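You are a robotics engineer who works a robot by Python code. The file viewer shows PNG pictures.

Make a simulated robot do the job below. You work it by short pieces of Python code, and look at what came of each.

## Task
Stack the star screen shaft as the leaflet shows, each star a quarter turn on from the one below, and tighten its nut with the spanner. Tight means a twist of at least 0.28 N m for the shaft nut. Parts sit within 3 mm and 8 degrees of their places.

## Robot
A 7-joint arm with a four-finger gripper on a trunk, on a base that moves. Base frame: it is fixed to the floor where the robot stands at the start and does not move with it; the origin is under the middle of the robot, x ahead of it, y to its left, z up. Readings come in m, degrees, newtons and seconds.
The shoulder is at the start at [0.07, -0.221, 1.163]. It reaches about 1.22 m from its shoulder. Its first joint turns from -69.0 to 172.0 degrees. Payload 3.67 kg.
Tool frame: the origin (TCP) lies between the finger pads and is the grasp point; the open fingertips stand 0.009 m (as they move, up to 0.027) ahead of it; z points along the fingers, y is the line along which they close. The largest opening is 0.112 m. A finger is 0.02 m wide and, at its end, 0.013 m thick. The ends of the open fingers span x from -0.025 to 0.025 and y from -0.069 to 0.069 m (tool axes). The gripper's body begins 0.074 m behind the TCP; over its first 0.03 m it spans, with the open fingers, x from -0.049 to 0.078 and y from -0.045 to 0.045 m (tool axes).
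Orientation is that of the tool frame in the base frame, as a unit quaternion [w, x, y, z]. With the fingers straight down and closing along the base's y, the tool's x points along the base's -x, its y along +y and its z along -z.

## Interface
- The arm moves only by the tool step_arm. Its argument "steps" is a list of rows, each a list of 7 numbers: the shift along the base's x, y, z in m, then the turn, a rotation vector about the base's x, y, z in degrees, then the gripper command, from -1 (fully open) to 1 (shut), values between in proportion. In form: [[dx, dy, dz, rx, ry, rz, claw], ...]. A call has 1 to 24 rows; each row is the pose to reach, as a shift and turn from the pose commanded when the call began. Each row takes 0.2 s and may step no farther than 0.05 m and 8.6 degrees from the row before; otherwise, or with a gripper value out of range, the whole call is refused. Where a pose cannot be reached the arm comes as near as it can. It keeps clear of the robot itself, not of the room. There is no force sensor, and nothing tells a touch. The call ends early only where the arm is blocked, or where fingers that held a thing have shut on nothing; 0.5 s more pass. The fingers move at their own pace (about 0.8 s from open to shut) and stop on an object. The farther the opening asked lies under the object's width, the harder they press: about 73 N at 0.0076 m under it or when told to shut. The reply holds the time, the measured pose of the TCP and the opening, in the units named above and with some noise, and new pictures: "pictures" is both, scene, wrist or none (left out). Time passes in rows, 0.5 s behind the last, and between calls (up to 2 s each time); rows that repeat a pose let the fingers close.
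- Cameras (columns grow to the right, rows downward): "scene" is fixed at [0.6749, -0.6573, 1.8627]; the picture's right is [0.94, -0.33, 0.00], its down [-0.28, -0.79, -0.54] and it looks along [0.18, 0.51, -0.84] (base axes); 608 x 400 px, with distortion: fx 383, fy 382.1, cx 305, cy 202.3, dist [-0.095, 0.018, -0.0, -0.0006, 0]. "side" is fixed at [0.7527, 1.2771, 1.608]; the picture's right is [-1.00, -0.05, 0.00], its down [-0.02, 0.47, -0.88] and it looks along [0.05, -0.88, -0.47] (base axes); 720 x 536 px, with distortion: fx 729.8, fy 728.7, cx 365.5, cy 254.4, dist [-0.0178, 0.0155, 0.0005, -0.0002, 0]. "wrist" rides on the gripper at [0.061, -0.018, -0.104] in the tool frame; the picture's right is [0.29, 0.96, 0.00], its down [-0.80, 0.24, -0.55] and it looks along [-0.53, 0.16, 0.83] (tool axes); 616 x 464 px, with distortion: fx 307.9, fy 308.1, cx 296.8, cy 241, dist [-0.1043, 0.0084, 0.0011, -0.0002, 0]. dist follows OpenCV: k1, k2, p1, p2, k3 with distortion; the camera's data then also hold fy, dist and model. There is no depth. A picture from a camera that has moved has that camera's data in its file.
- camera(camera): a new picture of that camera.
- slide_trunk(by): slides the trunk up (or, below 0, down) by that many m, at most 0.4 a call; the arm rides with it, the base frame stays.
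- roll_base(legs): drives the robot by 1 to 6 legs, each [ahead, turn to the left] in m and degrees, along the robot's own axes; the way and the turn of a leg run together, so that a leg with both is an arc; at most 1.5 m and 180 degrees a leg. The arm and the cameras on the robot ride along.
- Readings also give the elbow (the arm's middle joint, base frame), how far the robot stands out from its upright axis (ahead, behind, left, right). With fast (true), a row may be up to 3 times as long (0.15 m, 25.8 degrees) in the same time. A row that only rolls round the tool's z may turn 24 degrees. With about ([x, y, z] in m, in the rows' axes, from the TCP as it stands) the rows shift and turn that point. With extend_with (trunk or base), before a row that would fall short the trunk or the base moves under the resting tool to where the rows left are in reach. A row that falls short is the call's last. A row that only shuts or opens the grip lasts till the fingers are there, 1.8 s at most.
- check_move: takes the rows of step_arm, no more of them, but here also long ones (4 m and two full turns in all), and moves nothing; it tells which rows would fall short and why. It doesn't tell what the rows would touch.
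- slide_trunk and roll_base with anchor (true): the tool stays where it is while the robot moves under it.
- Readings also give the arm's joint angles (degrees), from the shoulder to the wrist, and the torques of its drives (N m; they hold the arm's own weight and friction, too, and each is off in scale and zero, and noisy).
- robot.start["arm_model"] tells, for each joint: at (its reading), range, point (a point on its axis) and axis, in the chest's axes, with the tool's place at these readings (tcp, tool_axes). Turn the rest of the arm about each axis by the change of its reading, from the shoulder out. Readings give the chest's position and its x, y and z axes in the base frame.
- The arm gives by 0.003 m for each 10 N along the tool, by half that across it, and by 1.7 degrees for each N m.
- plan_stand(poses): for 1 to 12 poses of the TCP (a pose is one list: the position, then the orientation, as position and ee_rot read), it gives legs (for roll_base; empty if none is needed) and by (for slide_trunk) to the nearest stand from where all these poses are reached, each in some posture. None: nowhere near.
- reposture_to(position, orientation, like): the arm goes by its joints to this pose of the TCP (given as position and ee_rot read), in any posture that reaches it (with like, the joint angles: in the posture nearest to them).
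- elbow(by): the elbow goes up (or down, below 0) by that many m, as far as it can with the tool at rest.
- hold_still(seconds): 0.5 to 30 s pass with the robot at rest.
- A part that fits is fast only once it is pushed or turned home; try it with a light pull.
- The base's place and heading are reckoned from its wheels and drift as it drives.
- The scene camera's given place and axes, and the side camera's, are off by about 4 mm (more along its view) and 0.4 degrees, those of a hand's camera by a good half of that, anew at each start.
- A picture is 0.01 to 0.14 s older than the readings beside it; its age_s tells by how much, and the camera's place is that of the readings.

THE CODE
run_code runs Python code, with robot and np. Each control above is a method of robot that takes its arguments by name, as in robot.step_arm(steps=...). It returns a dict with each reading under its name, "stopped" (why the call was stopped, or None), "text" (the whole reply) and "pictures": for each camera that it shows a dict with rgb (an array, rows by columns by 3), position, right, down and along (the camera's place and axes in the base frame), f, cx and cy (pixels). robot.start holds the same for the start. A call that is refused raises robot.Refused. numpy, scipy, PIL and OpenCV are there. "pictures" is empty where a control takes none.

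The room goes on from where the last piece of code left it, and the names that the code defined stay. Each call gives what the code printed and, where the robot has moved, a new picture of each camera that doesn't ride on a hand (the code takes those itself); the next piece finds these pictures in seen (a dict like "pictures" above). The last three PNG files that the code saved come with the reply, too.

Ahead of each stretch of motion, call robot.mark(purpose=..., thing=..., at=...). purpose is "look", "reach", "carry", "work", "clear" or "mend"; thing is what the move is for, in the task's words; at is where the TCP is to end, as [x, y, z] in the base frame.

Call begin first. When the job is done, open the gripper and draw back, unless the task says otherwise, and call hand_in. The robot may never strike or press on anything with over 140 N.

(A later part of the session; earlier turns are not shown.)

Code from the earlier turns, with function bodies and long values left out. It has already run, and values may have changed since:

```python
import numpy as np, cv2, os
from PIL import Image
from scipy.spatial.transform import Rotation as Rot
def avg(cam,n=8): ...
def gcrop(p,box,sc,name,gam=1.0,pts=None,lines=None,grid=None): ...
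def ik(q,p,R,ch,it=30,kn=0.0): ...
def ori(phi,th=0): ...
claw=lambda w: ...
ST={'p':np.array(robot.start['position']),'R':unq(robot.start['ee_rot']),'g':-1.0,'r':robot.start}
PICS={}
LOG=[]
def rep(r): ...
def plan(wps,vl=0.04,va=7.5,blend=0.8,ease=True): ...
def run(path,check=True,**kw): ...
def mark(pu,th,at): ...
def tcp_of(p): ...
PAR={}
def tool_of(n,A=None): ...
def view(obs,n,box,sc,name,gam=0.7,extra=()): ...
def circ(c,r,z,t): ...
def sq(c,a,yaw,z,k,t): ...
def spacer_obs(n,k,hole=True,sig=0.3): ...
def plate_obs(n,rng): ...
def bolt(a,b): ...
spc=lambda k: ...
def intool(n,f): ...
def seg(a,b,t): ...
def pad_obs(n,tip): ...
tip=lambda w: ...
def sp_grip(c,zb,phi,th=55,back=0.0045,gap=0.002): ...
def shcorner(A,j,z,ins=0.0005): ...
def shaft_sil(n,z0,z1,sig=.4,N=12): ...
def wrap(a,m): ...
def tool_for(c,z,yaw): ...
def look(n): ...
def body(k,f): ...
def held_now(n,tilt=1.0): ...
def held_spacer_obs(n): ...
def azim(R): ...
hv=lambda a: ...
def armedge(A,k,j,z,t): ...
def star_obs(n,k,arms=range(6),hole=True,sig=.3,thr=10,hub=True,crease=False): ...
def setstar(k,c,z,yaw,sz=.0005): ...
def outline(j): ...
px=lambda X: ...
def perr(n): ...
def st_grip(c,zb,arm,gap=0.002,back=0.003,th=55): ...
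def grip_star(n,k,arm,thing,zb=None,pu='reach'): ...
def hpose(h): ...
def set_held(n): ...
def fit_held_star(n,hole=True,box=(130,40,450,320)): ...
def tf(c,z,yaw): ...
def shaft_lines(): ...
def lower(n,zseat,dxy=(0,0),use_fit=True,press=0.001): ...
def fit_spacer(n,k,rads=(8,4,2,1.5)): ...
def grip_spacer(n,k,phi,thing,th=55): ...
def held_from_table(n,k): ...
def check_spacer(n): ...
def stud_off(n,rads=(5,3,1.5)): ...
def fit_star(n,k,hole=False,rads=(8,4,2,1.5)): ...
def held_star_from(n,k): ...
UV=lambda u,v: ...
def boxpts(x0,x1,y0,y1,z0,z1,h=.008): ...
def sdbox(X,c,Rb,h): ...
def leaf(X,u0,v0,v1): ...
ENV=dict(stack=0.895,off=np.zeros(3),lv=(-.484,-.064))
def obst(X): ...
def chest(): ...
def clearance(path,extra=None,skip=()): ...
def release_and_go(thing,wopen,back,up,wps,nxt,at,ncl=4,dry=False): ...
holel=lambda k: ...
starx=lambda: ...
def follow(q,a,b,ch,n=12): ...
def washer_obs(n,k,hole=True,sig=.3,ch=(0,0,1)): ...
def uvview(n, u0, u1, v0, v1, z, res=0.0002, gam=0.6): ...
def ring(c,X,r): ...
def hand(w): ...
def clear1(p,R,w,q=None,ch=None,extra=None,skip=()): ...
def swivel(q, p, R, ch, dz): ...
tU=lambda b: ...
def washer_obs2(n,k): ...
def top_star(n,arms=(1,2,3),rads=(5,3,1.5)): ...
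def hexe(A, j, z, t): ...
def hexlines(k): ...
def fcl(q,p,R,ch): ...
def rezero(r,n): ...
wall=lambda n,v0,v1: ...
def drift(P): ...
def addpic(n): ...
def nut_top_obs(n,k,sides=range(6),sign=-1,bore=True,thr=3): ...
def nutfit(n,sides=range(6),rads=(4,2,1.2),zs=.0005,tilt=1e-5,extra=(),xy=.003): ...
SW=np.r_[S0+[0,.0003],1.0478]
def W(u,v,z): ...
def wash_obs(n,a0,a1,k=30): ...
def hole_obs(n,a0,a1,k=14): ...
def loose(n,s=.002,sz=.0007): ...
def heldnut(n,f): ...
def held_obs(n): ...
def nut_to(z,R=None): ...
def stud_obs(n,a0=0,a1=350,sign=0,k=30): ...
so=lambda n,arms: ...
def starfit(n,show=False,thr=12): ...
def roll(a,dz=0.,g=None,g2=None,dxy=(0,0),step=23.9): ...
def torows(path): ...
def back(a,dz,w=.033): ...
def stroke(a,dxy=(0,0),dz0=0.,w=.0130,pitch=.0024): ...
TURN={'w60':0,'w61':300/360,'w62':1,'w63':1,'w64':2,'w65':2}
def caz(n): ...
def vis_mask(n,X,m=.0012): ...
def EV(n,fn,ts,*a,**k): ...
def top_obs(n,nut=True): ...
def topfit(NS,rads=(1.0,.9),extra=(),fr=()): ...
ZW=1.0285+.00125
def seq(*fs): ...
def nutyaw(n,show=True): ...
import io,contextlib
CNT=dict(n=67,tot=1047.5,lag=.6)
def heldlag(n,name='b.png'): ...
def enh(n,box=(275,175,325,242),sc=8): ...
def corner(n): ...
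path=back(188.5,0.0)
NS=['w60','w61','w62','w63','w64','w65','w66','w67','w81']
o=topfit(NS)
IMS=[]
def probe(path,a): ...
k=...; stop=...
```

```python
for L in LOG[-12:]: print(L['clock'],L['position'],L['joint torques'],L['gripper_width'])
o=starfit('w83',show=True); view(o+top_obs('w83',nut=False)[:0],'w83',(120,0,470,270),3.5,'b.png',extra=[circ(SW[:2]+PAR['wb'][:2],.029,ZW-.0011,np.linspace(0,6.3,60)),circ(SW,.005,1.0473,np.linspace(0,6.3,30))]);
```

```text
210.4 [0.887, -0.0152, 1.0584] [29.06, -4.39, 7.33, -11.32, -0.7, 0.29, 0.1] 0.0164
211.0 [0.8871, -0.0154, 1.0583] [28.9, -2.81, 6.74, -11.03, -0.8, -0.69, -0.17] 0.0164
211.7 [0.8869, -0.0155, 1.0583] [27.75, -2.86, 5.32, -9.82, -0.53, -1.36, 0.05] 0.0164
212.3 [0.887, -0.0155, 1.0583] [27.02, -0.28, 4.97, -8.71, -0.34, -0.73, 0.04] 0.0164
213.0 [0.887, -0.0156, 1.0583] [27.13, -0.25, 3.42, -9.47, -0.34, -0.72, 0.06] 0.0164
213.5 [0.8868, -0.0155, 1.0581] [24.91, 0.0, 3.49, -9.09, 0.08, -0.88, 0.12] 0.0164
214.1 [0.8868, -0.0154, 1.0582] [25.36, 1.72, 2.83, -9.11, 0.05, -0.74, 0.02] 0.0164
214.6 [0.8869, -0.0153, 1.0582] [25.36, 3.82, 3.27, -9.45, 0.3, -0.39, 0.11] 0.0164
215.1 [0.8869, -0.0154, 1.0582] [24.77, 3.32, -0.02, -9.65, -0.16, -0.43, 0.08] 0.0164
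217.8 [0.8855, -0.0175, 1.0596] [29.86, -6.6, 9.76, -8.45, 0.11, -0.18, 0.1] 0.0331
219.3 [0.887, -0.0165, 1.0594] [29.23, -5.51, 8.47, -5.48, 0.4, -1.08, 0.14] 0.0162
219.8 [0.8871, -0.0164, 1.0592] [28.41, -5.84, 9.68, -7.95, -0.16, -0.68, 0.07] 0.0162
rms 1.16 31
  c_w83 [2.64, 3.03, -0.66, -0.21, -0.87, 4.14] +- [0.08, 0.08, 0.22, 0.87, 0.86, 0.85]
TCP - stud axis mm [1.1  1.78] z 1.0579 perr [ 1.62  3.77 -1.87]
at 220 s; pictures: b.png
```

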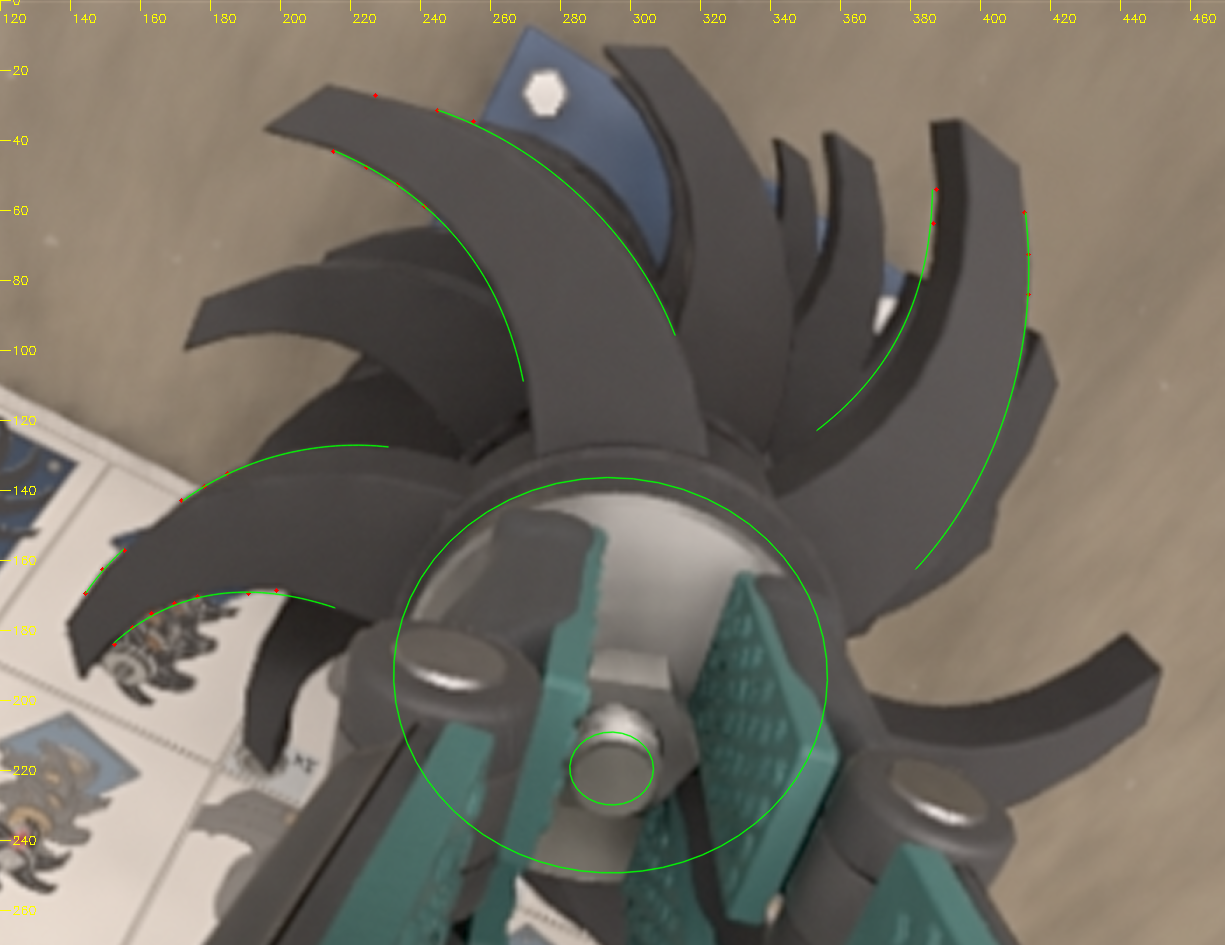

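```python
CNT.update(cx=corner('w83')[0],lag=7.5,tot=1344); IMS=[enh('w83',sc=6)]
def probe(path,a):
    with contextlib.redirect_stdout(io.StringIO()):
        r=run(path); CNT['n']+=1; n='w%d'%CNT['n']; look(n); x,im=heldlag(n); IMS.append(enh(n,sc=6))
    cx,g=corner(n); lag=(314.3-cx)/.4
    dl=lag-CNT['lag']; tot=CNT['tot']+a-dl; TURN[n]=tot/360; CNT.update(tot=tot,lag=lag)
    print(n,'tot %.1f lag %.1f/%.1f w %.4f q7 %.0f'%(tot,x[2],lag,r['gripper_width'],r['joint angles'][6]),r['joint torques'][4:],r['position'],'t',r['clock'])
    return abs(dl)>3.5 or lag>13 or r['joint torques'][6]>.3 or r['gripper_width']>.0167
stop=probe(roll(11,dxy=(.0008,.0005)),11);k=0
while not stop and k<9: stop=probe(roll(12),12); k+=1
Image.fromarray(np.hstack(IMS[-4:])).save('b.png')
```

```text
w84 tot 1353.8 lag 8.9/8.7 w 0.0168 q7 61 [-1.05, -1.33, 0.13] [0.8873, -0.0163, 1.0593] t 220.3
at 220 s; pictures: scene, side, a.png, b.png
```

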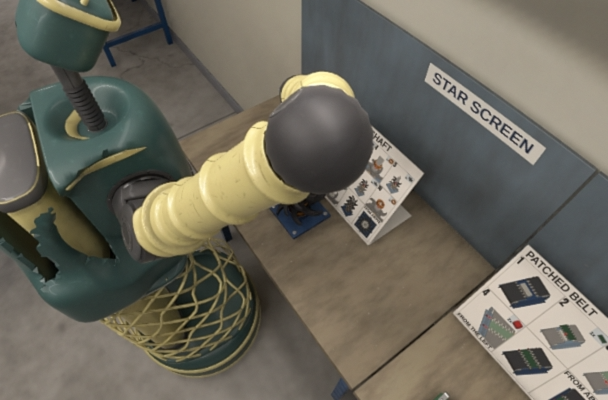

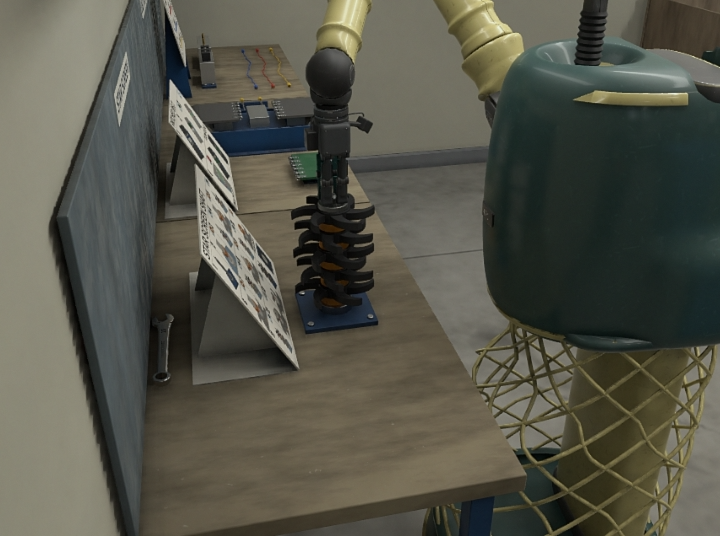

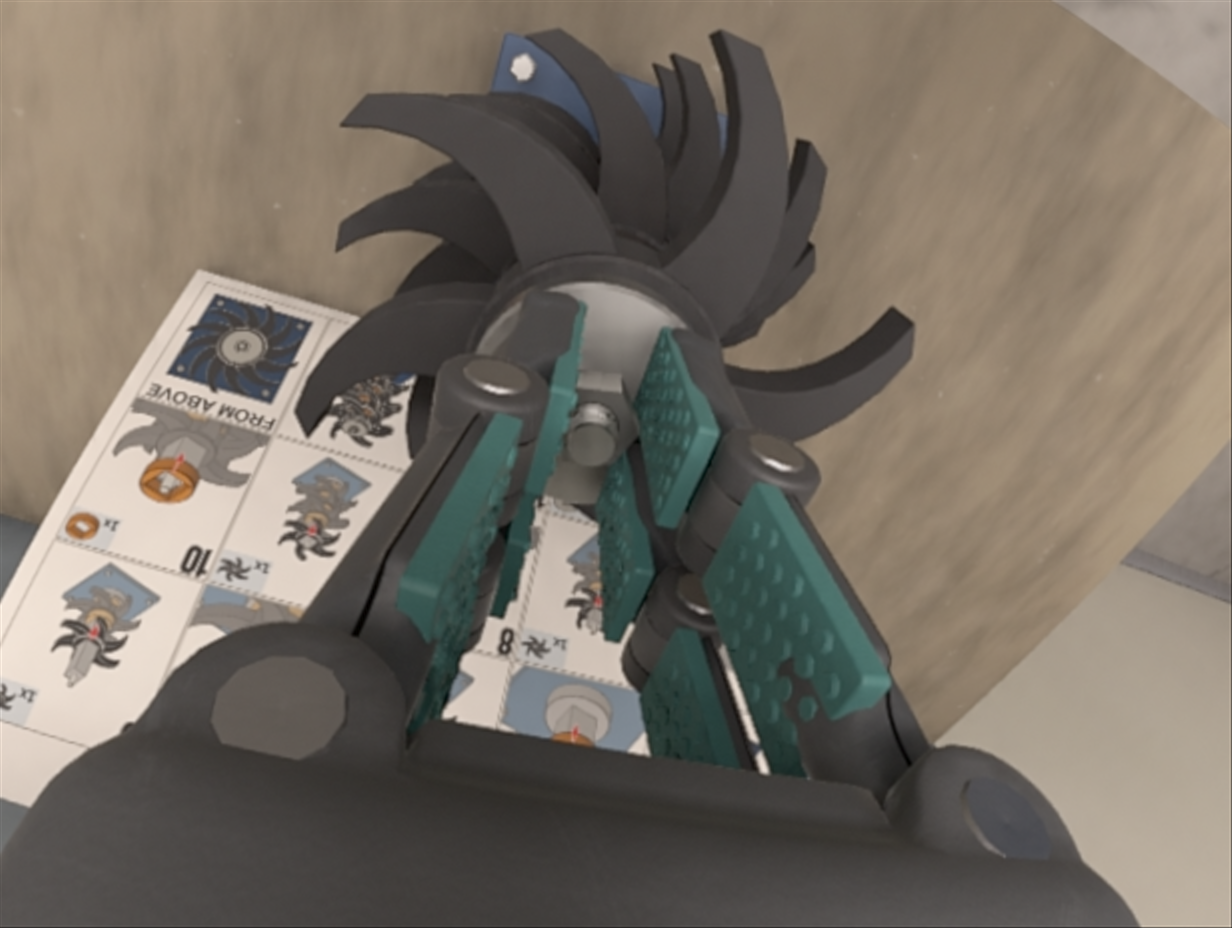

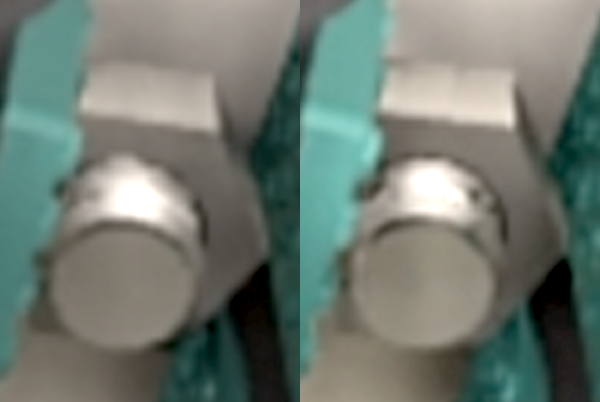

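```python
def probe(path,a):
    with contextlib.redirect_stdout(io.StringIO()):
        r=run(path); CNT['n']+=1; n='w%d'%CNT['n']; look(n); x,im=heldlag(n); IMS.append(enh(n,sc=6))
    cx,g=corner(n); lag=(314.3-cx)/.4
    dl=lag-CNT['lag']; tot=CNT['tot']+a-dl; TURN[n]=tot/360; CNT.update(tot=tot,lag=lag)
    print(n,'tot %.1f lag %.1f/%.1f w %.4f q7 %.0f'%(tot,x[2],lag,r['gripper_width'],r['joint angles'][6]),r['joint torques'][4:],r['position'],'t',r['clock'])
    return abs(dl)>3.2 or lag>14 or r['joint torques'][6]>.27 or r['gripper_width']>.0171
stop=False;k=0
while not stop and k<9: stop=probe(roll(11),11); k+=1
Image.fromarray(np.hstack(IMS[-4:])).save('b.png')
```

```text
w85 tot 1364.5 lag 9.2/9.0 w 0.0168 q7 71 [-0.58, -0.39, 0.21] [0.8872, -0.0163, 1.0592] t 220.9
w86 tot 1374.5 lag 13.7/10.0 w 0.0168 q7 80 [-0.14, -0.59, 0.16] [0.8872, -0.0163, 1.0591] t 221.6
w87 tot 1384.3 lag 21.1/11.2 w 0.0168 q7 88 [-0.28, -0.87, 0.13] [0.8873, -0.0164, 1.059] t 222.1
w88 tot 1395.3 lag 19.6/11.2 w 0.0168 q7 96 [-0.34, -0.44, 0.37] [0.8873, -0.0163, 1.059] t 222.7
at 223 s; pictures: scene, side, a.png, b.png
```

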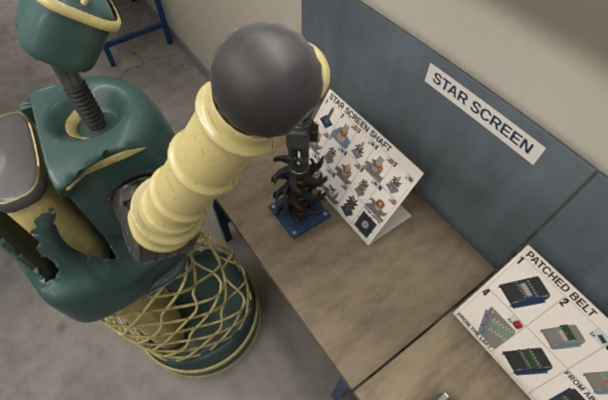

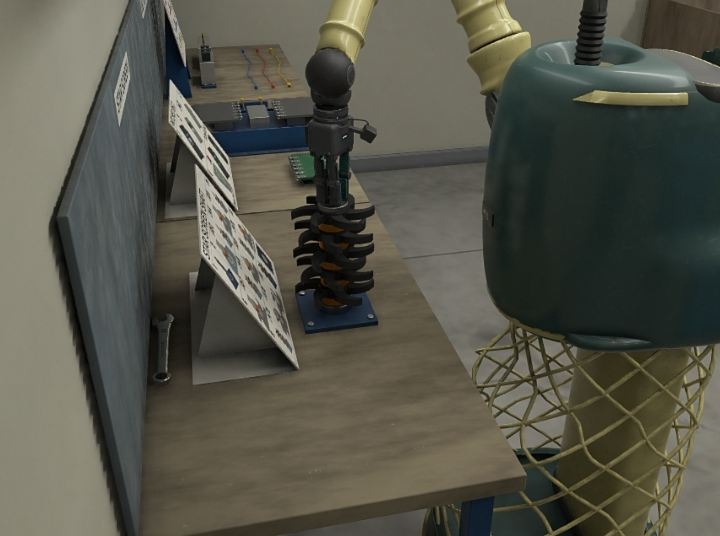

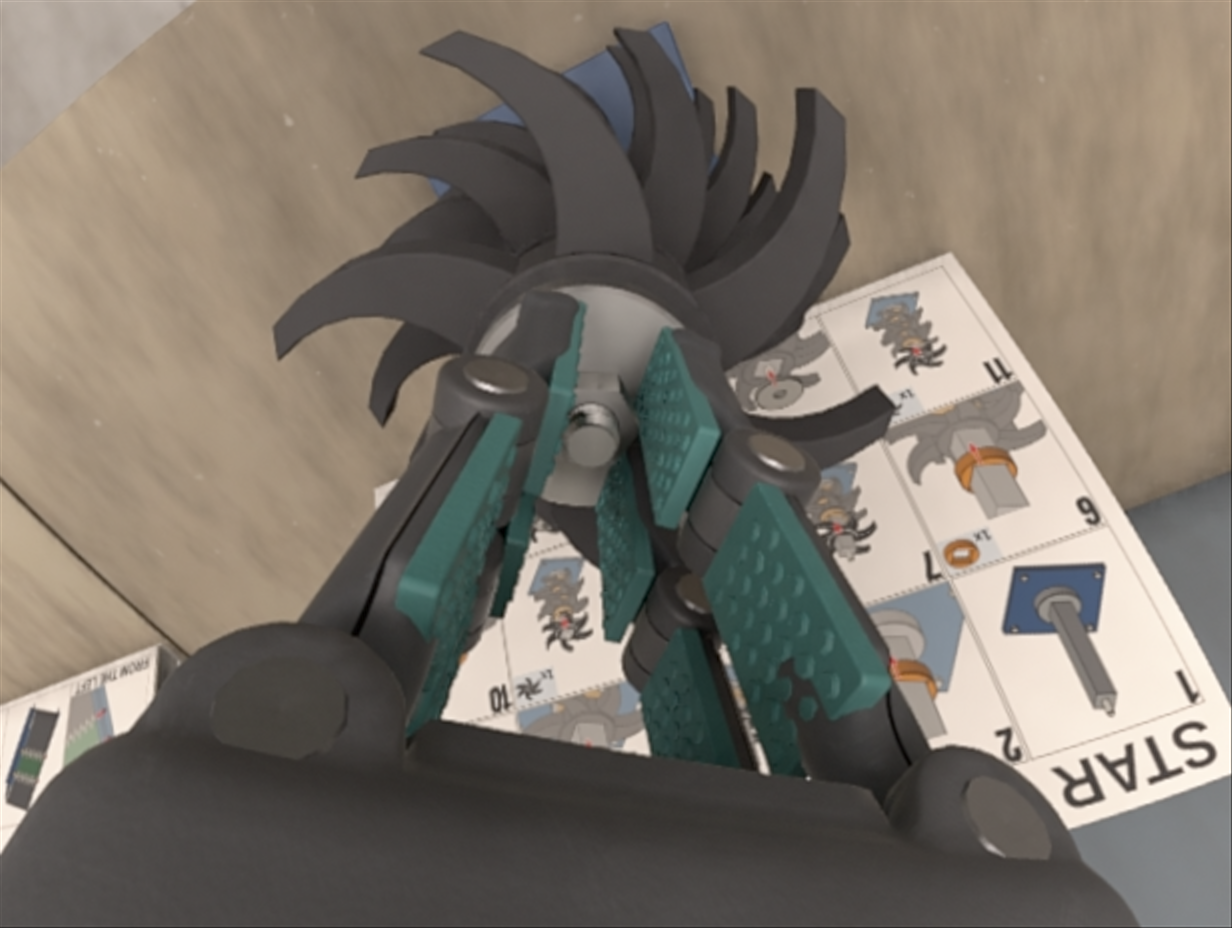

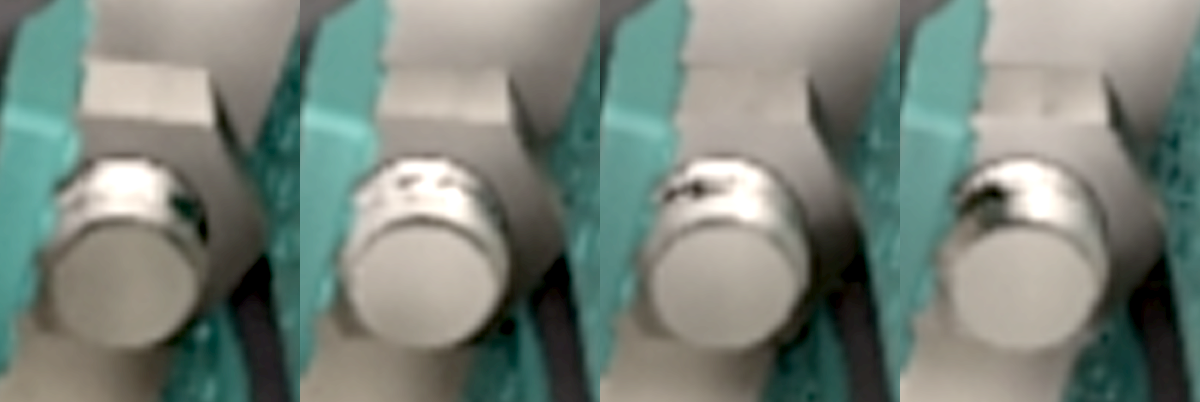

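```python
c=robot.check_move(steps=torows(roll(5))); print({k:v for k,v in c.items() if k!='pictures'})
c=robot.camera(camera='wrist'); print({k:v for k,v in c.items() if k!='pictures'}, c['pictures']['wrist'].keys())
t7=np.array([L['joint torques'][6] for L in LOG if L['clock']<181]); print(t7.mean(),t7.std(),t7.min(),t7.max(),len(t7))
print([(L['clock'],L['joint torques'][6]) for L in LOG if L['clock']>181])
for k in range(68,89):
    p=PICS['w%d'%k]; print(k, np.degrees(Rot.from_matrix(p['R']@p['Rcmd'].T).as_rotvec()).round(2), np.degrees(Rot.from_matrix(tcp_of(p)[1]@p['Rcmd'].T).as_rotvec()).round(2))
```

```text
{'stopped': None, 'text': 'every row is in reach', 'every row is in reach': ''}
{'stopped': None, 'text': 'taken', 'taken': ''} dict_keys(['position', 'right', 'down', 'along', 'f', 'cx', 'cy', 'fy', 'dist', 'model', 'age_s', 'rgb'])
0.1490277777777778 0.08596122708365903 -0.09 0.34 72
[(183.7, 0.24), (184.8, 0.17), (189.7, 0.12), (193.9, 0.11), (196.8, 0.16), (202.5, -0.11), (205.8, 0.18), (207.3, 0.1), (208.6, 0.01), (209.2, -0.21), (209.8, 0.13), (210.4, 0.1), (211.0, -0.17), (211.7, 0.05), (212.3, 0.04), (213.0, 0.06), (213.5, 0.12), (214.1, 0.02), (214.6, 0.11), (215.1, 0.08), (217.8, 0.1), (219.3, 0.14), (219.8, 0.07), (220.3, 0.13), (220.9, 0.21), (221.6, 0.16), (222.1, 0.13), (222.7, 0.37)]
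68 [ 0.26  0.01 -0.33] [ 0.26 -0.01 -0.25]
69 [-0.07  0.3  -0.26] [ 0.01  0.07 -0.17]
70 [-0.06  0.24 -0.18] [-0.08  0.18 -0.21]
71 [-0.17  0.29 -0.12] [-0.08  0.32 -0.05]
72 [-0.43  0.18 -0.06] [-0.33  0.12  0.12]
73 [ 0.14  0.56 -0.25] [-0.06  0.53 -0.15]
74 [ 0.03  0.01 -0.37] [ 0.09  0.07 -0.12]
75 [0.09 0.4  0.09] [0.12 0.33 0.15]
76 [ 0.2   0.35 -0.14] [0.18 0.26 0.05]
77 [ 0.35  0.02 -0.13] [ 0.4  -0.12 -0.03]
78 [ 0.14 -0.12 -0.13] [ 0.24 -0.11  0.02]
79 [-0.07  0.2   0.07] [-0.01  0.13  0.06]
80 [ 0.44 -0.04  0.05] [0.29 0.16 0.18]
81 [ 0.2  -0.04  0.11] [ 0.09 -0.08  0.13]
82 [ 0.16 -0.03 -0.1 ] [ 0.21 -0.1  -0.01]
83 [0.23 0.02 0.3 ] [0.23 0.1  0.41]
84 [-0.05  0.22  0.06] [0.03 0.31 0.11]
85 [-0.04 -0.09 -0.01] [ 0.05 -0.13  0.15]
86 [-0.07  0.05 -0.13] [-0.01  0.05 -0.05]
87 [ 0.17  0.29 -0.06] [0.31 0.29 0.16]
88 [0.09 0.43 0.1 ] [-0.07  0.37  0.15]
at 223 s; pictures: scene, side
```

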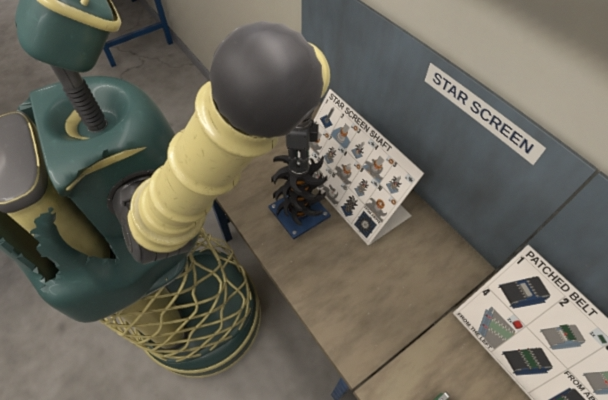

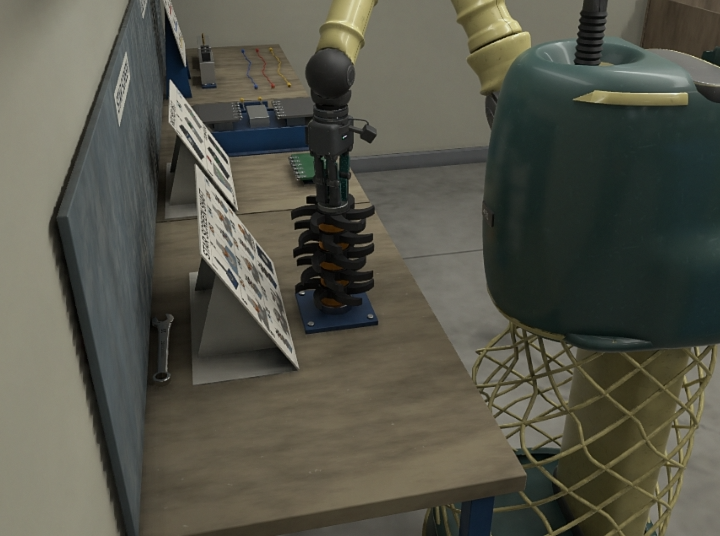

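```python
def probe(path,a):
    with contextlib.redirect_stdout(io.StringIO()):
        r=run(path); CNT['n']+=1; n='w%d'%CNT['n']; look(n); x,im=heldlag(n); IMS.append(enh(n,sc=6))
    cx,g=corner(n); lag=(314.3-cx)/.4
    dl=lag-CNT['lag']; tot=CNT['tot']+a-dl; TURN[n]=tot/360; CNT.update(tot=tot,lag=lag)
    print(n,'tot %.1f lag %.1f/%.1f w %.4f q7 %.0f'%(tot,x[2],lag,r['gripper_width'],r['joint angles'][6]),r['joint torques'][4:],r['position'],'t',r['clock'])
    return abs(dl)>2.2 or lag>15 or r['joint torques'][6]>.33 or r['gripper_width']>.0172
p0,R0=ST['p'].copy(),ST['R']
stop=probe([(p0,R0,claw(.020)),(p0,R0,claw(.0162))]+roll(7,g=claw(.0162)),7); k=0
while not stop and k<9: stop=probe(roll(7),7); k+=1
Image.fromarray(np.hstack(IMS[-4:])).save('b.png')
```

```text
w89 tot 1399.5 lag 17.6/14.0 w 0.0173 q7 102 [-0.49, -0.07, 0.35] [0.8874, -0.0163, 1.0596] t 224.7
at 225 s; pictures: scene, side, a.png, b.png
```

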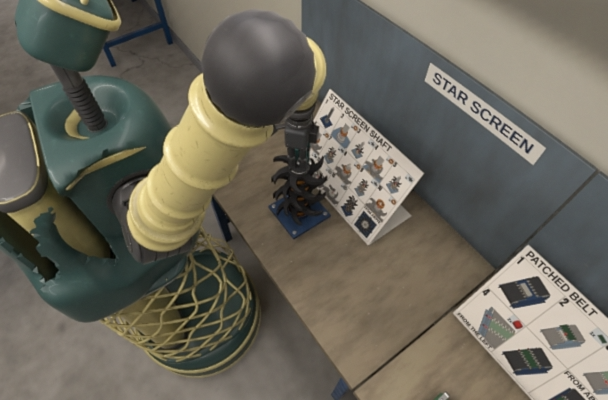

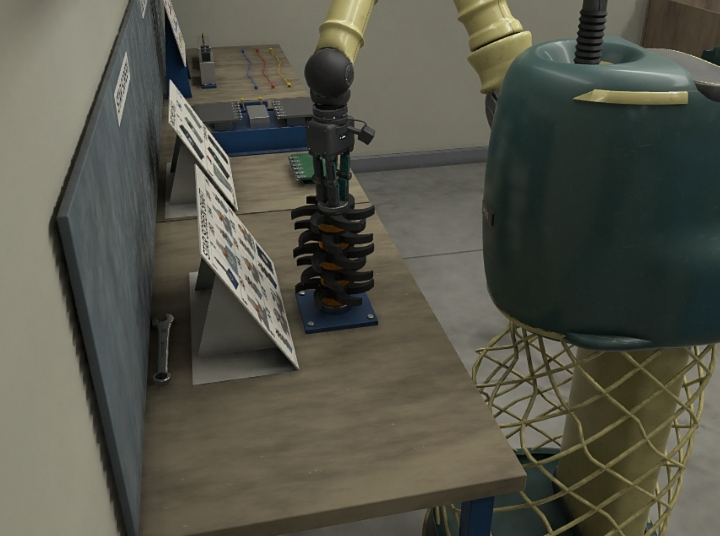

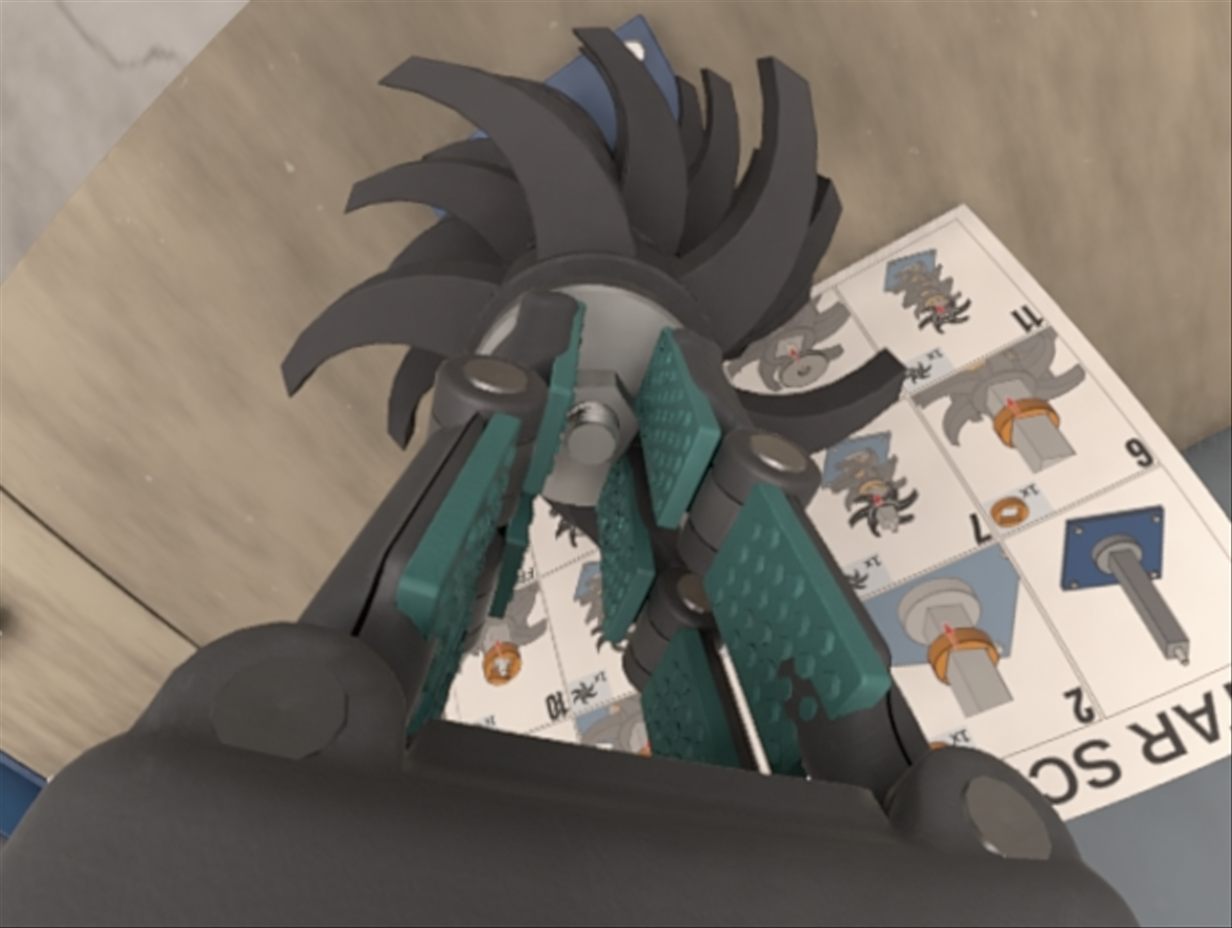

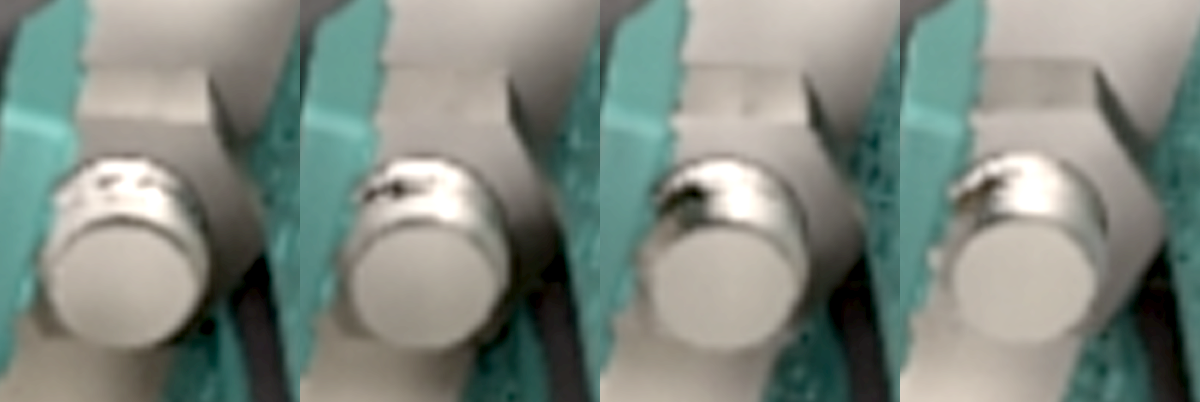

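```python
print(ST['r']['joint angles'],azim(ST['R']),ST['r']['elbow'])
print([k for k in PAR if not k.startswith(('c_','y_'))])
```

```text
[161.0, 23.3, 27.5, 138.3, -44.6, -43.8, 102.1] 146.66227608645724 [0.7377, -0.3293, 1.6102]
['ext', 'zt', 'sh', 'plate', 'spd', 'spA', 'spB', 'spC', 'spD', 'spE', 'wa', 'wad', 'XleafBL', 'XleafBR', 'XleafTL', 'XleafTR', 'XtabFL', 'XfootL', 'XfootR', 'Xstud', 'XstarL', 'padin', 'tip_w1', 'tip_w2', 'tip_w3', 'spB4', 'shd', 'studr', 'h', 'cc', 'cv', 'std', 'sS', 'sL2', 'so', 'sR2', 'sR1', 'sL1', 's5', 'nd', 'uw', 'nu', 'sr', 'hn', 'sz', 'wb', 'nz']
at 225 s; pictures: none, as the robot has not moved
```

```python
PICS['SD21']=avg('side',10); gcrop(PICS['SD21'],(130,300,220,400),10,'b.png',.6,grid=10)
Image.fromarray(uvview('SD21',1.13,1.25,-.33,-.06,.789,res=.00025)).save('c.png')
def simq(q,path,ch):
    out={}
    for i,(p,R,g_) in enumerate(path):
        q,e=ik(q,p,R,ch)
        for o,v in clear1(p,R,(1-g_)*.056,q,ch).items():
            if v[0]<out.get(o,(9,))[0]: out[o]=(*v,i)
    return q,out
q0=np.array(ST['r']['joint angles']); ch=chest()
for dz in (0,.12,.22):
  for vg in (-.19,-.21):
    c2=(ch[0]+[0,0,dz],ch[1]); q=q0
    for s in np.linspace(0,1,12): q,_=ik(q,ST['p'],ST['R'],(ch[0]+[0,0,dz*s],ch[1]))
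    hov=W(1.172,vg,1.09)+ENV['off']; qh,_=simq(q,plan([(ST['p']+[0,0,.04],ST['R'],claw(.04)),(hov,ori(106),claw(.046))]),c2)
    Rg=tU(4.2)@ori(106); pg=W(1.187,vg,.811)+ENV['off']; qg,em,_=follow(qh,(hov,ori(106)),(pg,Rg),c2)
    print(dz,vg,'hover',qh.round(0),'grasp',qg.round(0),round(em,4),fcl(qg,pg,Rg,c2),[(e,fcl(swivel(qg,pg,Rg,c2,e),pg,Rg,c2)) for e in(-.05,.1)],swivel(qg,pg,Rg,c2,.1).round(0))
```

```text
0 -0.19 hover [140.   6.  28.  91. -26. -57. 119.] grasp [122.  -1.  20.  92. -34. -31. 125.] 0.0 0.0084 [(-0.05, np.float64(0.0057)), (0.1, np.float64(0.0081))] [124. -11.   9.  92.  -5. -27. 104.]
0 -0.21 hover [141.   8.  27.  92. -27. -57. 118.] grasp [122.   1.  19.  93. -34. -31. 124.] 0.0 0.0083 [(-0.05, np.float64(0.0053)), (0.1, np.float64(0.0082))] [124. -10.   8.  93.  -4. -27. 102.]
0.12 -0.19 hover [133.   5.  26.  94. -31. -48. 123.] grasp [111.  -3.  17.  87. -38. -26. 128.] 0.0 0.0125 [(-0.05, np.float64(0.01)), (0.1, np.float64(0.0123))] [113. -12.   7.  87.  -8. -22. 106.]
0.12 -0.21 hover [133.   7.  26.  94. -32. -48. 122.] grasp [111.  -1.  17.  87. -39. -25. 127.] 0.0 0.0125 [(-0.05, np.float64(0.0099)), (0.1, np.float64(0.0125))] [113. -10.   6.  87.  -7. -21. 104.]
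0.22 -0.19 hover [125.   5.  26.  93. -37. -41. 127.] grasp [101.  -3.  17.  80. -43. -23. 132.] 0.0 0.0144 [(-0.05, np.float64(0.0117)), (0.1, np.float64(0.0144))] [103. -12.   5.  80. -10. -19. 108.]
0.22 -0.21 hover [125.   6.  25.  94. -38. -41. 126.] grasp [101.  -2.  16.  80. -44. -23. 131.] 0.0 0.0144 [(-0.05, np.float64(0.0114)), (0.1, np.float64(0.0146))] [103. -11.   5.  80. -10. -18. 106.]
at 225 s; pictures: b.png, c.png
```

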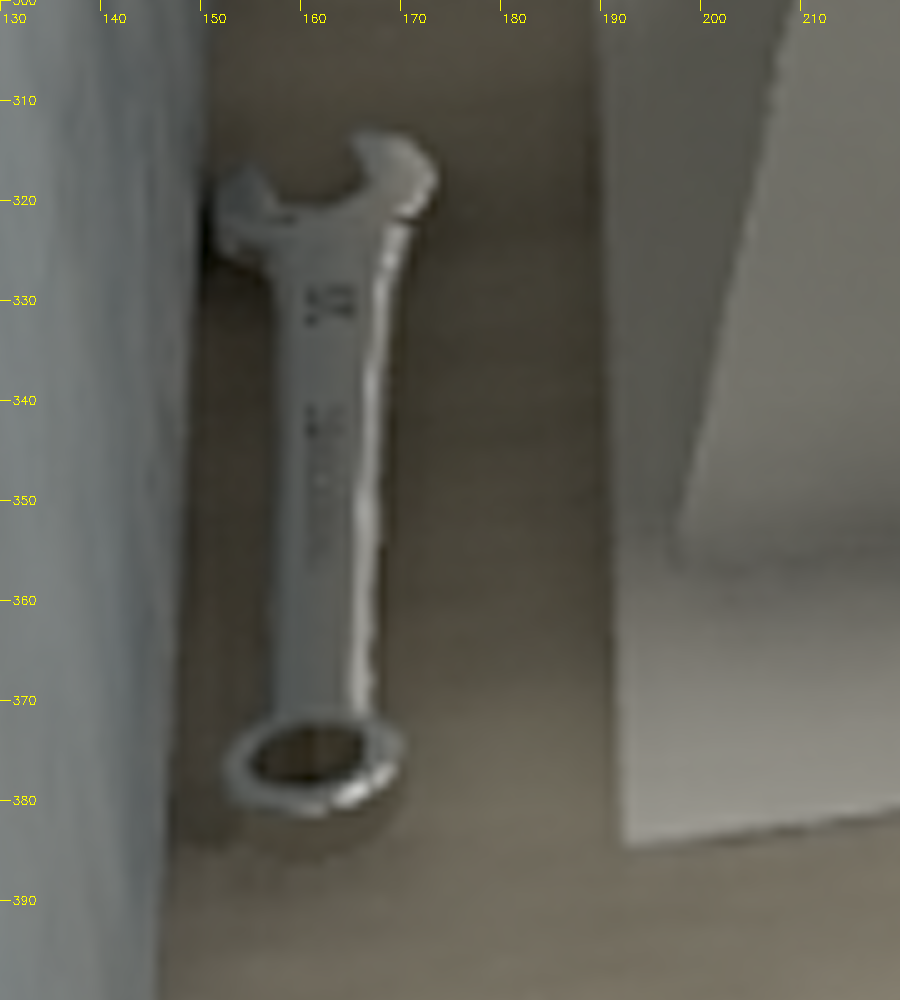

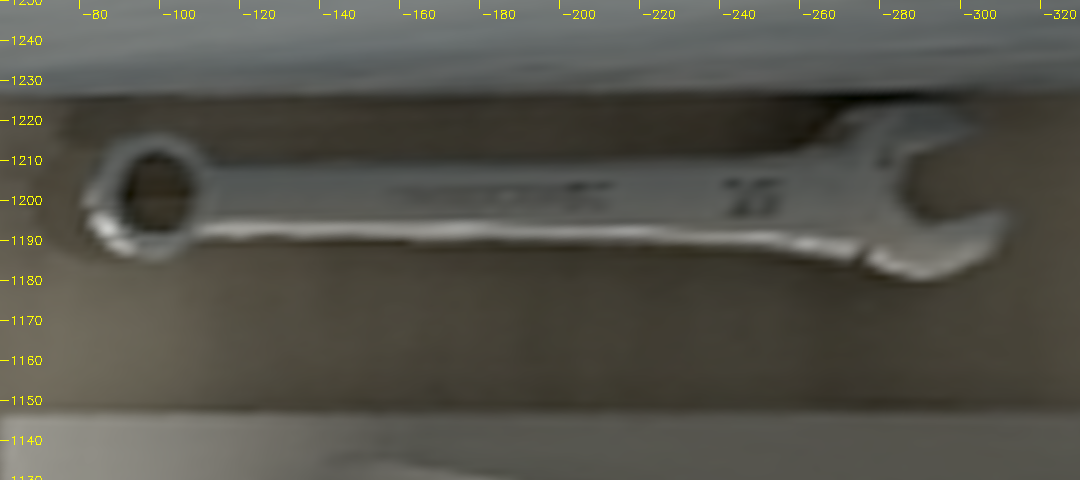

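```python
p0,R0=ST['p'].copy(),ST['R']; hov=W(1.165,-.19,1.088)+ENV['off']
pa=[(p0,R0,claw(.032)),(p0+[0,0,.012],R0,claw(.040)),(p0+[0,0,.029],R0,claw(.048))]
mark('clear','shaft nut',pa[-1][0]); run(pa); look('w90'); gcrop(PICS['w90'],(230,110,370,250),7,'b.png',.8)
path=plan([(W(1.0,-.225,1.105),ori(126),claw(.048)),(W(1.12,-.198,1.105),ori(110),claw(.048)),(hov,ori(106),claw(.048),.03)]); c=clearance(path); assert min(v[0] for v in c.values())>.012
mark('reach','spanner',W(1.187,-.19,.811)+ENV['off']); run(path); look('w91');
```

```text
t 226.1 stop None p [0.8876, -0.0149, 1.0874] err mm [-1.4 -0.9 -1.4] deg [-0.18 -0.07 -0.02] w 0.0483 
  q [163.4, 25.1, 28.9, 137.2, -42.5, -48.0, 100.5] tq [25.61, -3.99, 7.31, -11.23, -0.02, -0.17, 0.05] chest [0.4019, 0.0214, 1.1632]
cam-derived err [ 0.3 -0.7  0. ] [-0.27 -0.04  0.12]
{'leaf': (0.0235, 'finger', 9), 'nb': (0.5635, 'body', 5), 'wall': (0.02, 'body', 10), 'shaft': (0.0167, 'finger', 0), 'stack': (0.0402, 'finger', 0)} [141.   6.  28.  93. -26. -57. 120.]
t 228.8 stop None p [1.1695, 0.1348, 1.0861] err mm [-0.7 -1.1 -1.9] deg [-0.05  0.32  0.1 ] w 0.0483 
  q [141.1, 6.4, 27.5, 92.7, -25.7, -56.6, 119.1] tq [47.02, 3.52, 7.72, -13.13, 0.09, 0.09, 0.05] chest [0.4017, 0.0212, 1.1628]
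cam-derived err [ 1.  -0.4 -0.4] [0.03 0.29 0.1 ]
at 229 s; pictures: scene, side, b.png, a.png
```

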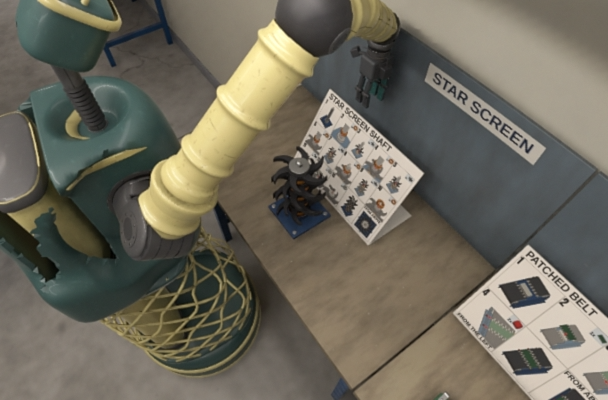

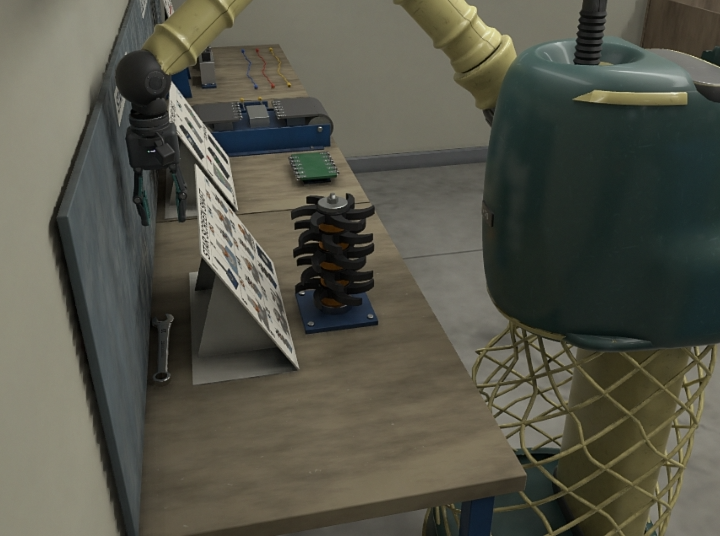

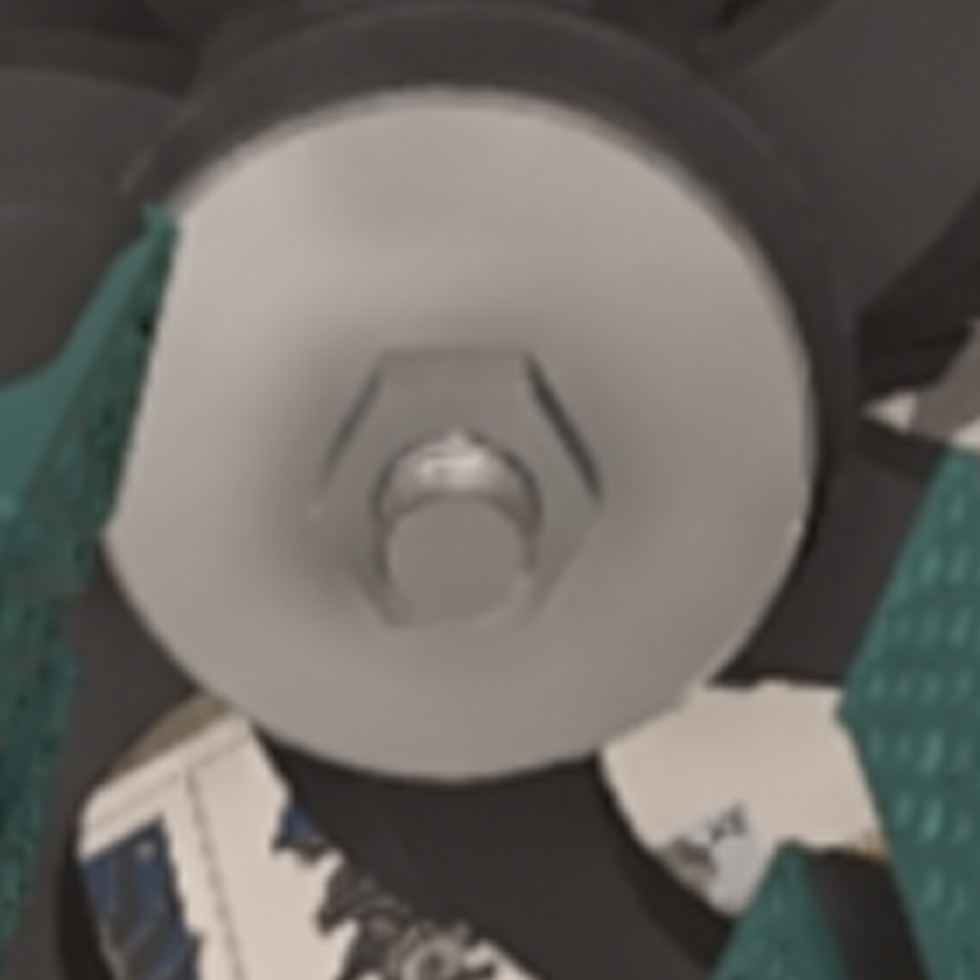

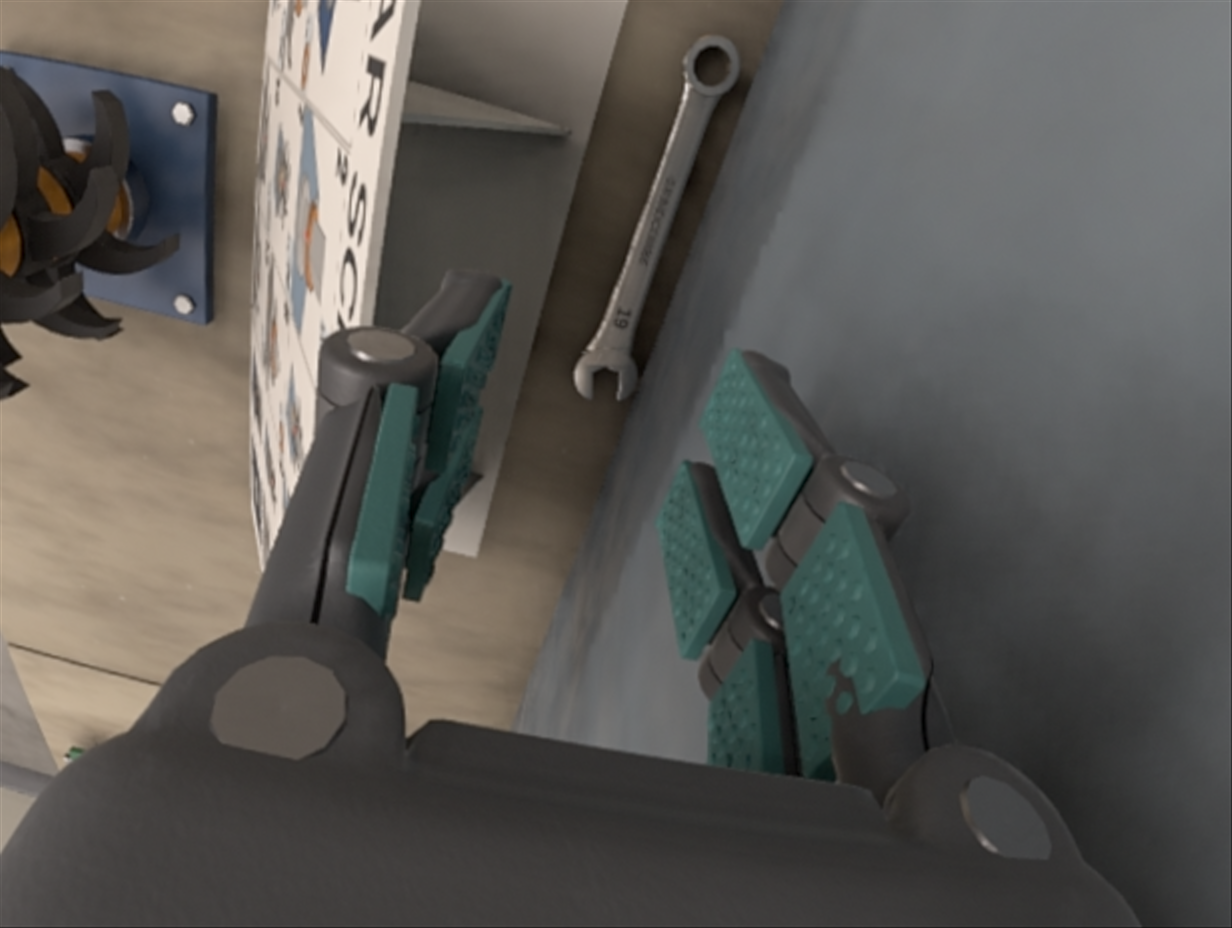

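```python
TURN['w90']=1398/360; starfit('w90'); nutyaw('w90'); NY=np.degrees(PAR['y_w90'][0])%60; print('nut corners at',NY, perr('w90')[0])
r=robot.slide_trunk(by=.20,anchor=True); rep(r); look('w92'); print(r['elbow'])
Image.fromarray(uvview('w92',1.13,1.25,-.33,-.06,.789,res=.00025)).save('c.png')
```

```text
TCP - stud axis mm [3.29 0.66] z 1.0872 perr [ 3.01  2.15 -1.57]
w90 nut turned 1396.1 lag 17.5
nut corners at 14.427702067102018 [ 0.0014  0.0018 -0.0001]
t 232.4 stop None p [1.1698, 0.1346, 1.0848] err mm [-0.4 -1.3 -3.2] deg [-0.02  0.16  0.17] w 0.0483 
  q [127.9, 2.4, 22.7, 94.9, -30.5, -39.9, 122.4] tq [53.1, 4.9, 6.9, -9.78, 0.26, -0.09, -0.01] chest [0.4007, 0.0227, 1.3623]
cam-derived err [ 0.4 -0.8 -1.6] [0.06 0.32 0.23]
[0.9355, -0.1024, 1.6527]
at 232 s; pictures: scene, side, b.png, a.png, c.png
```

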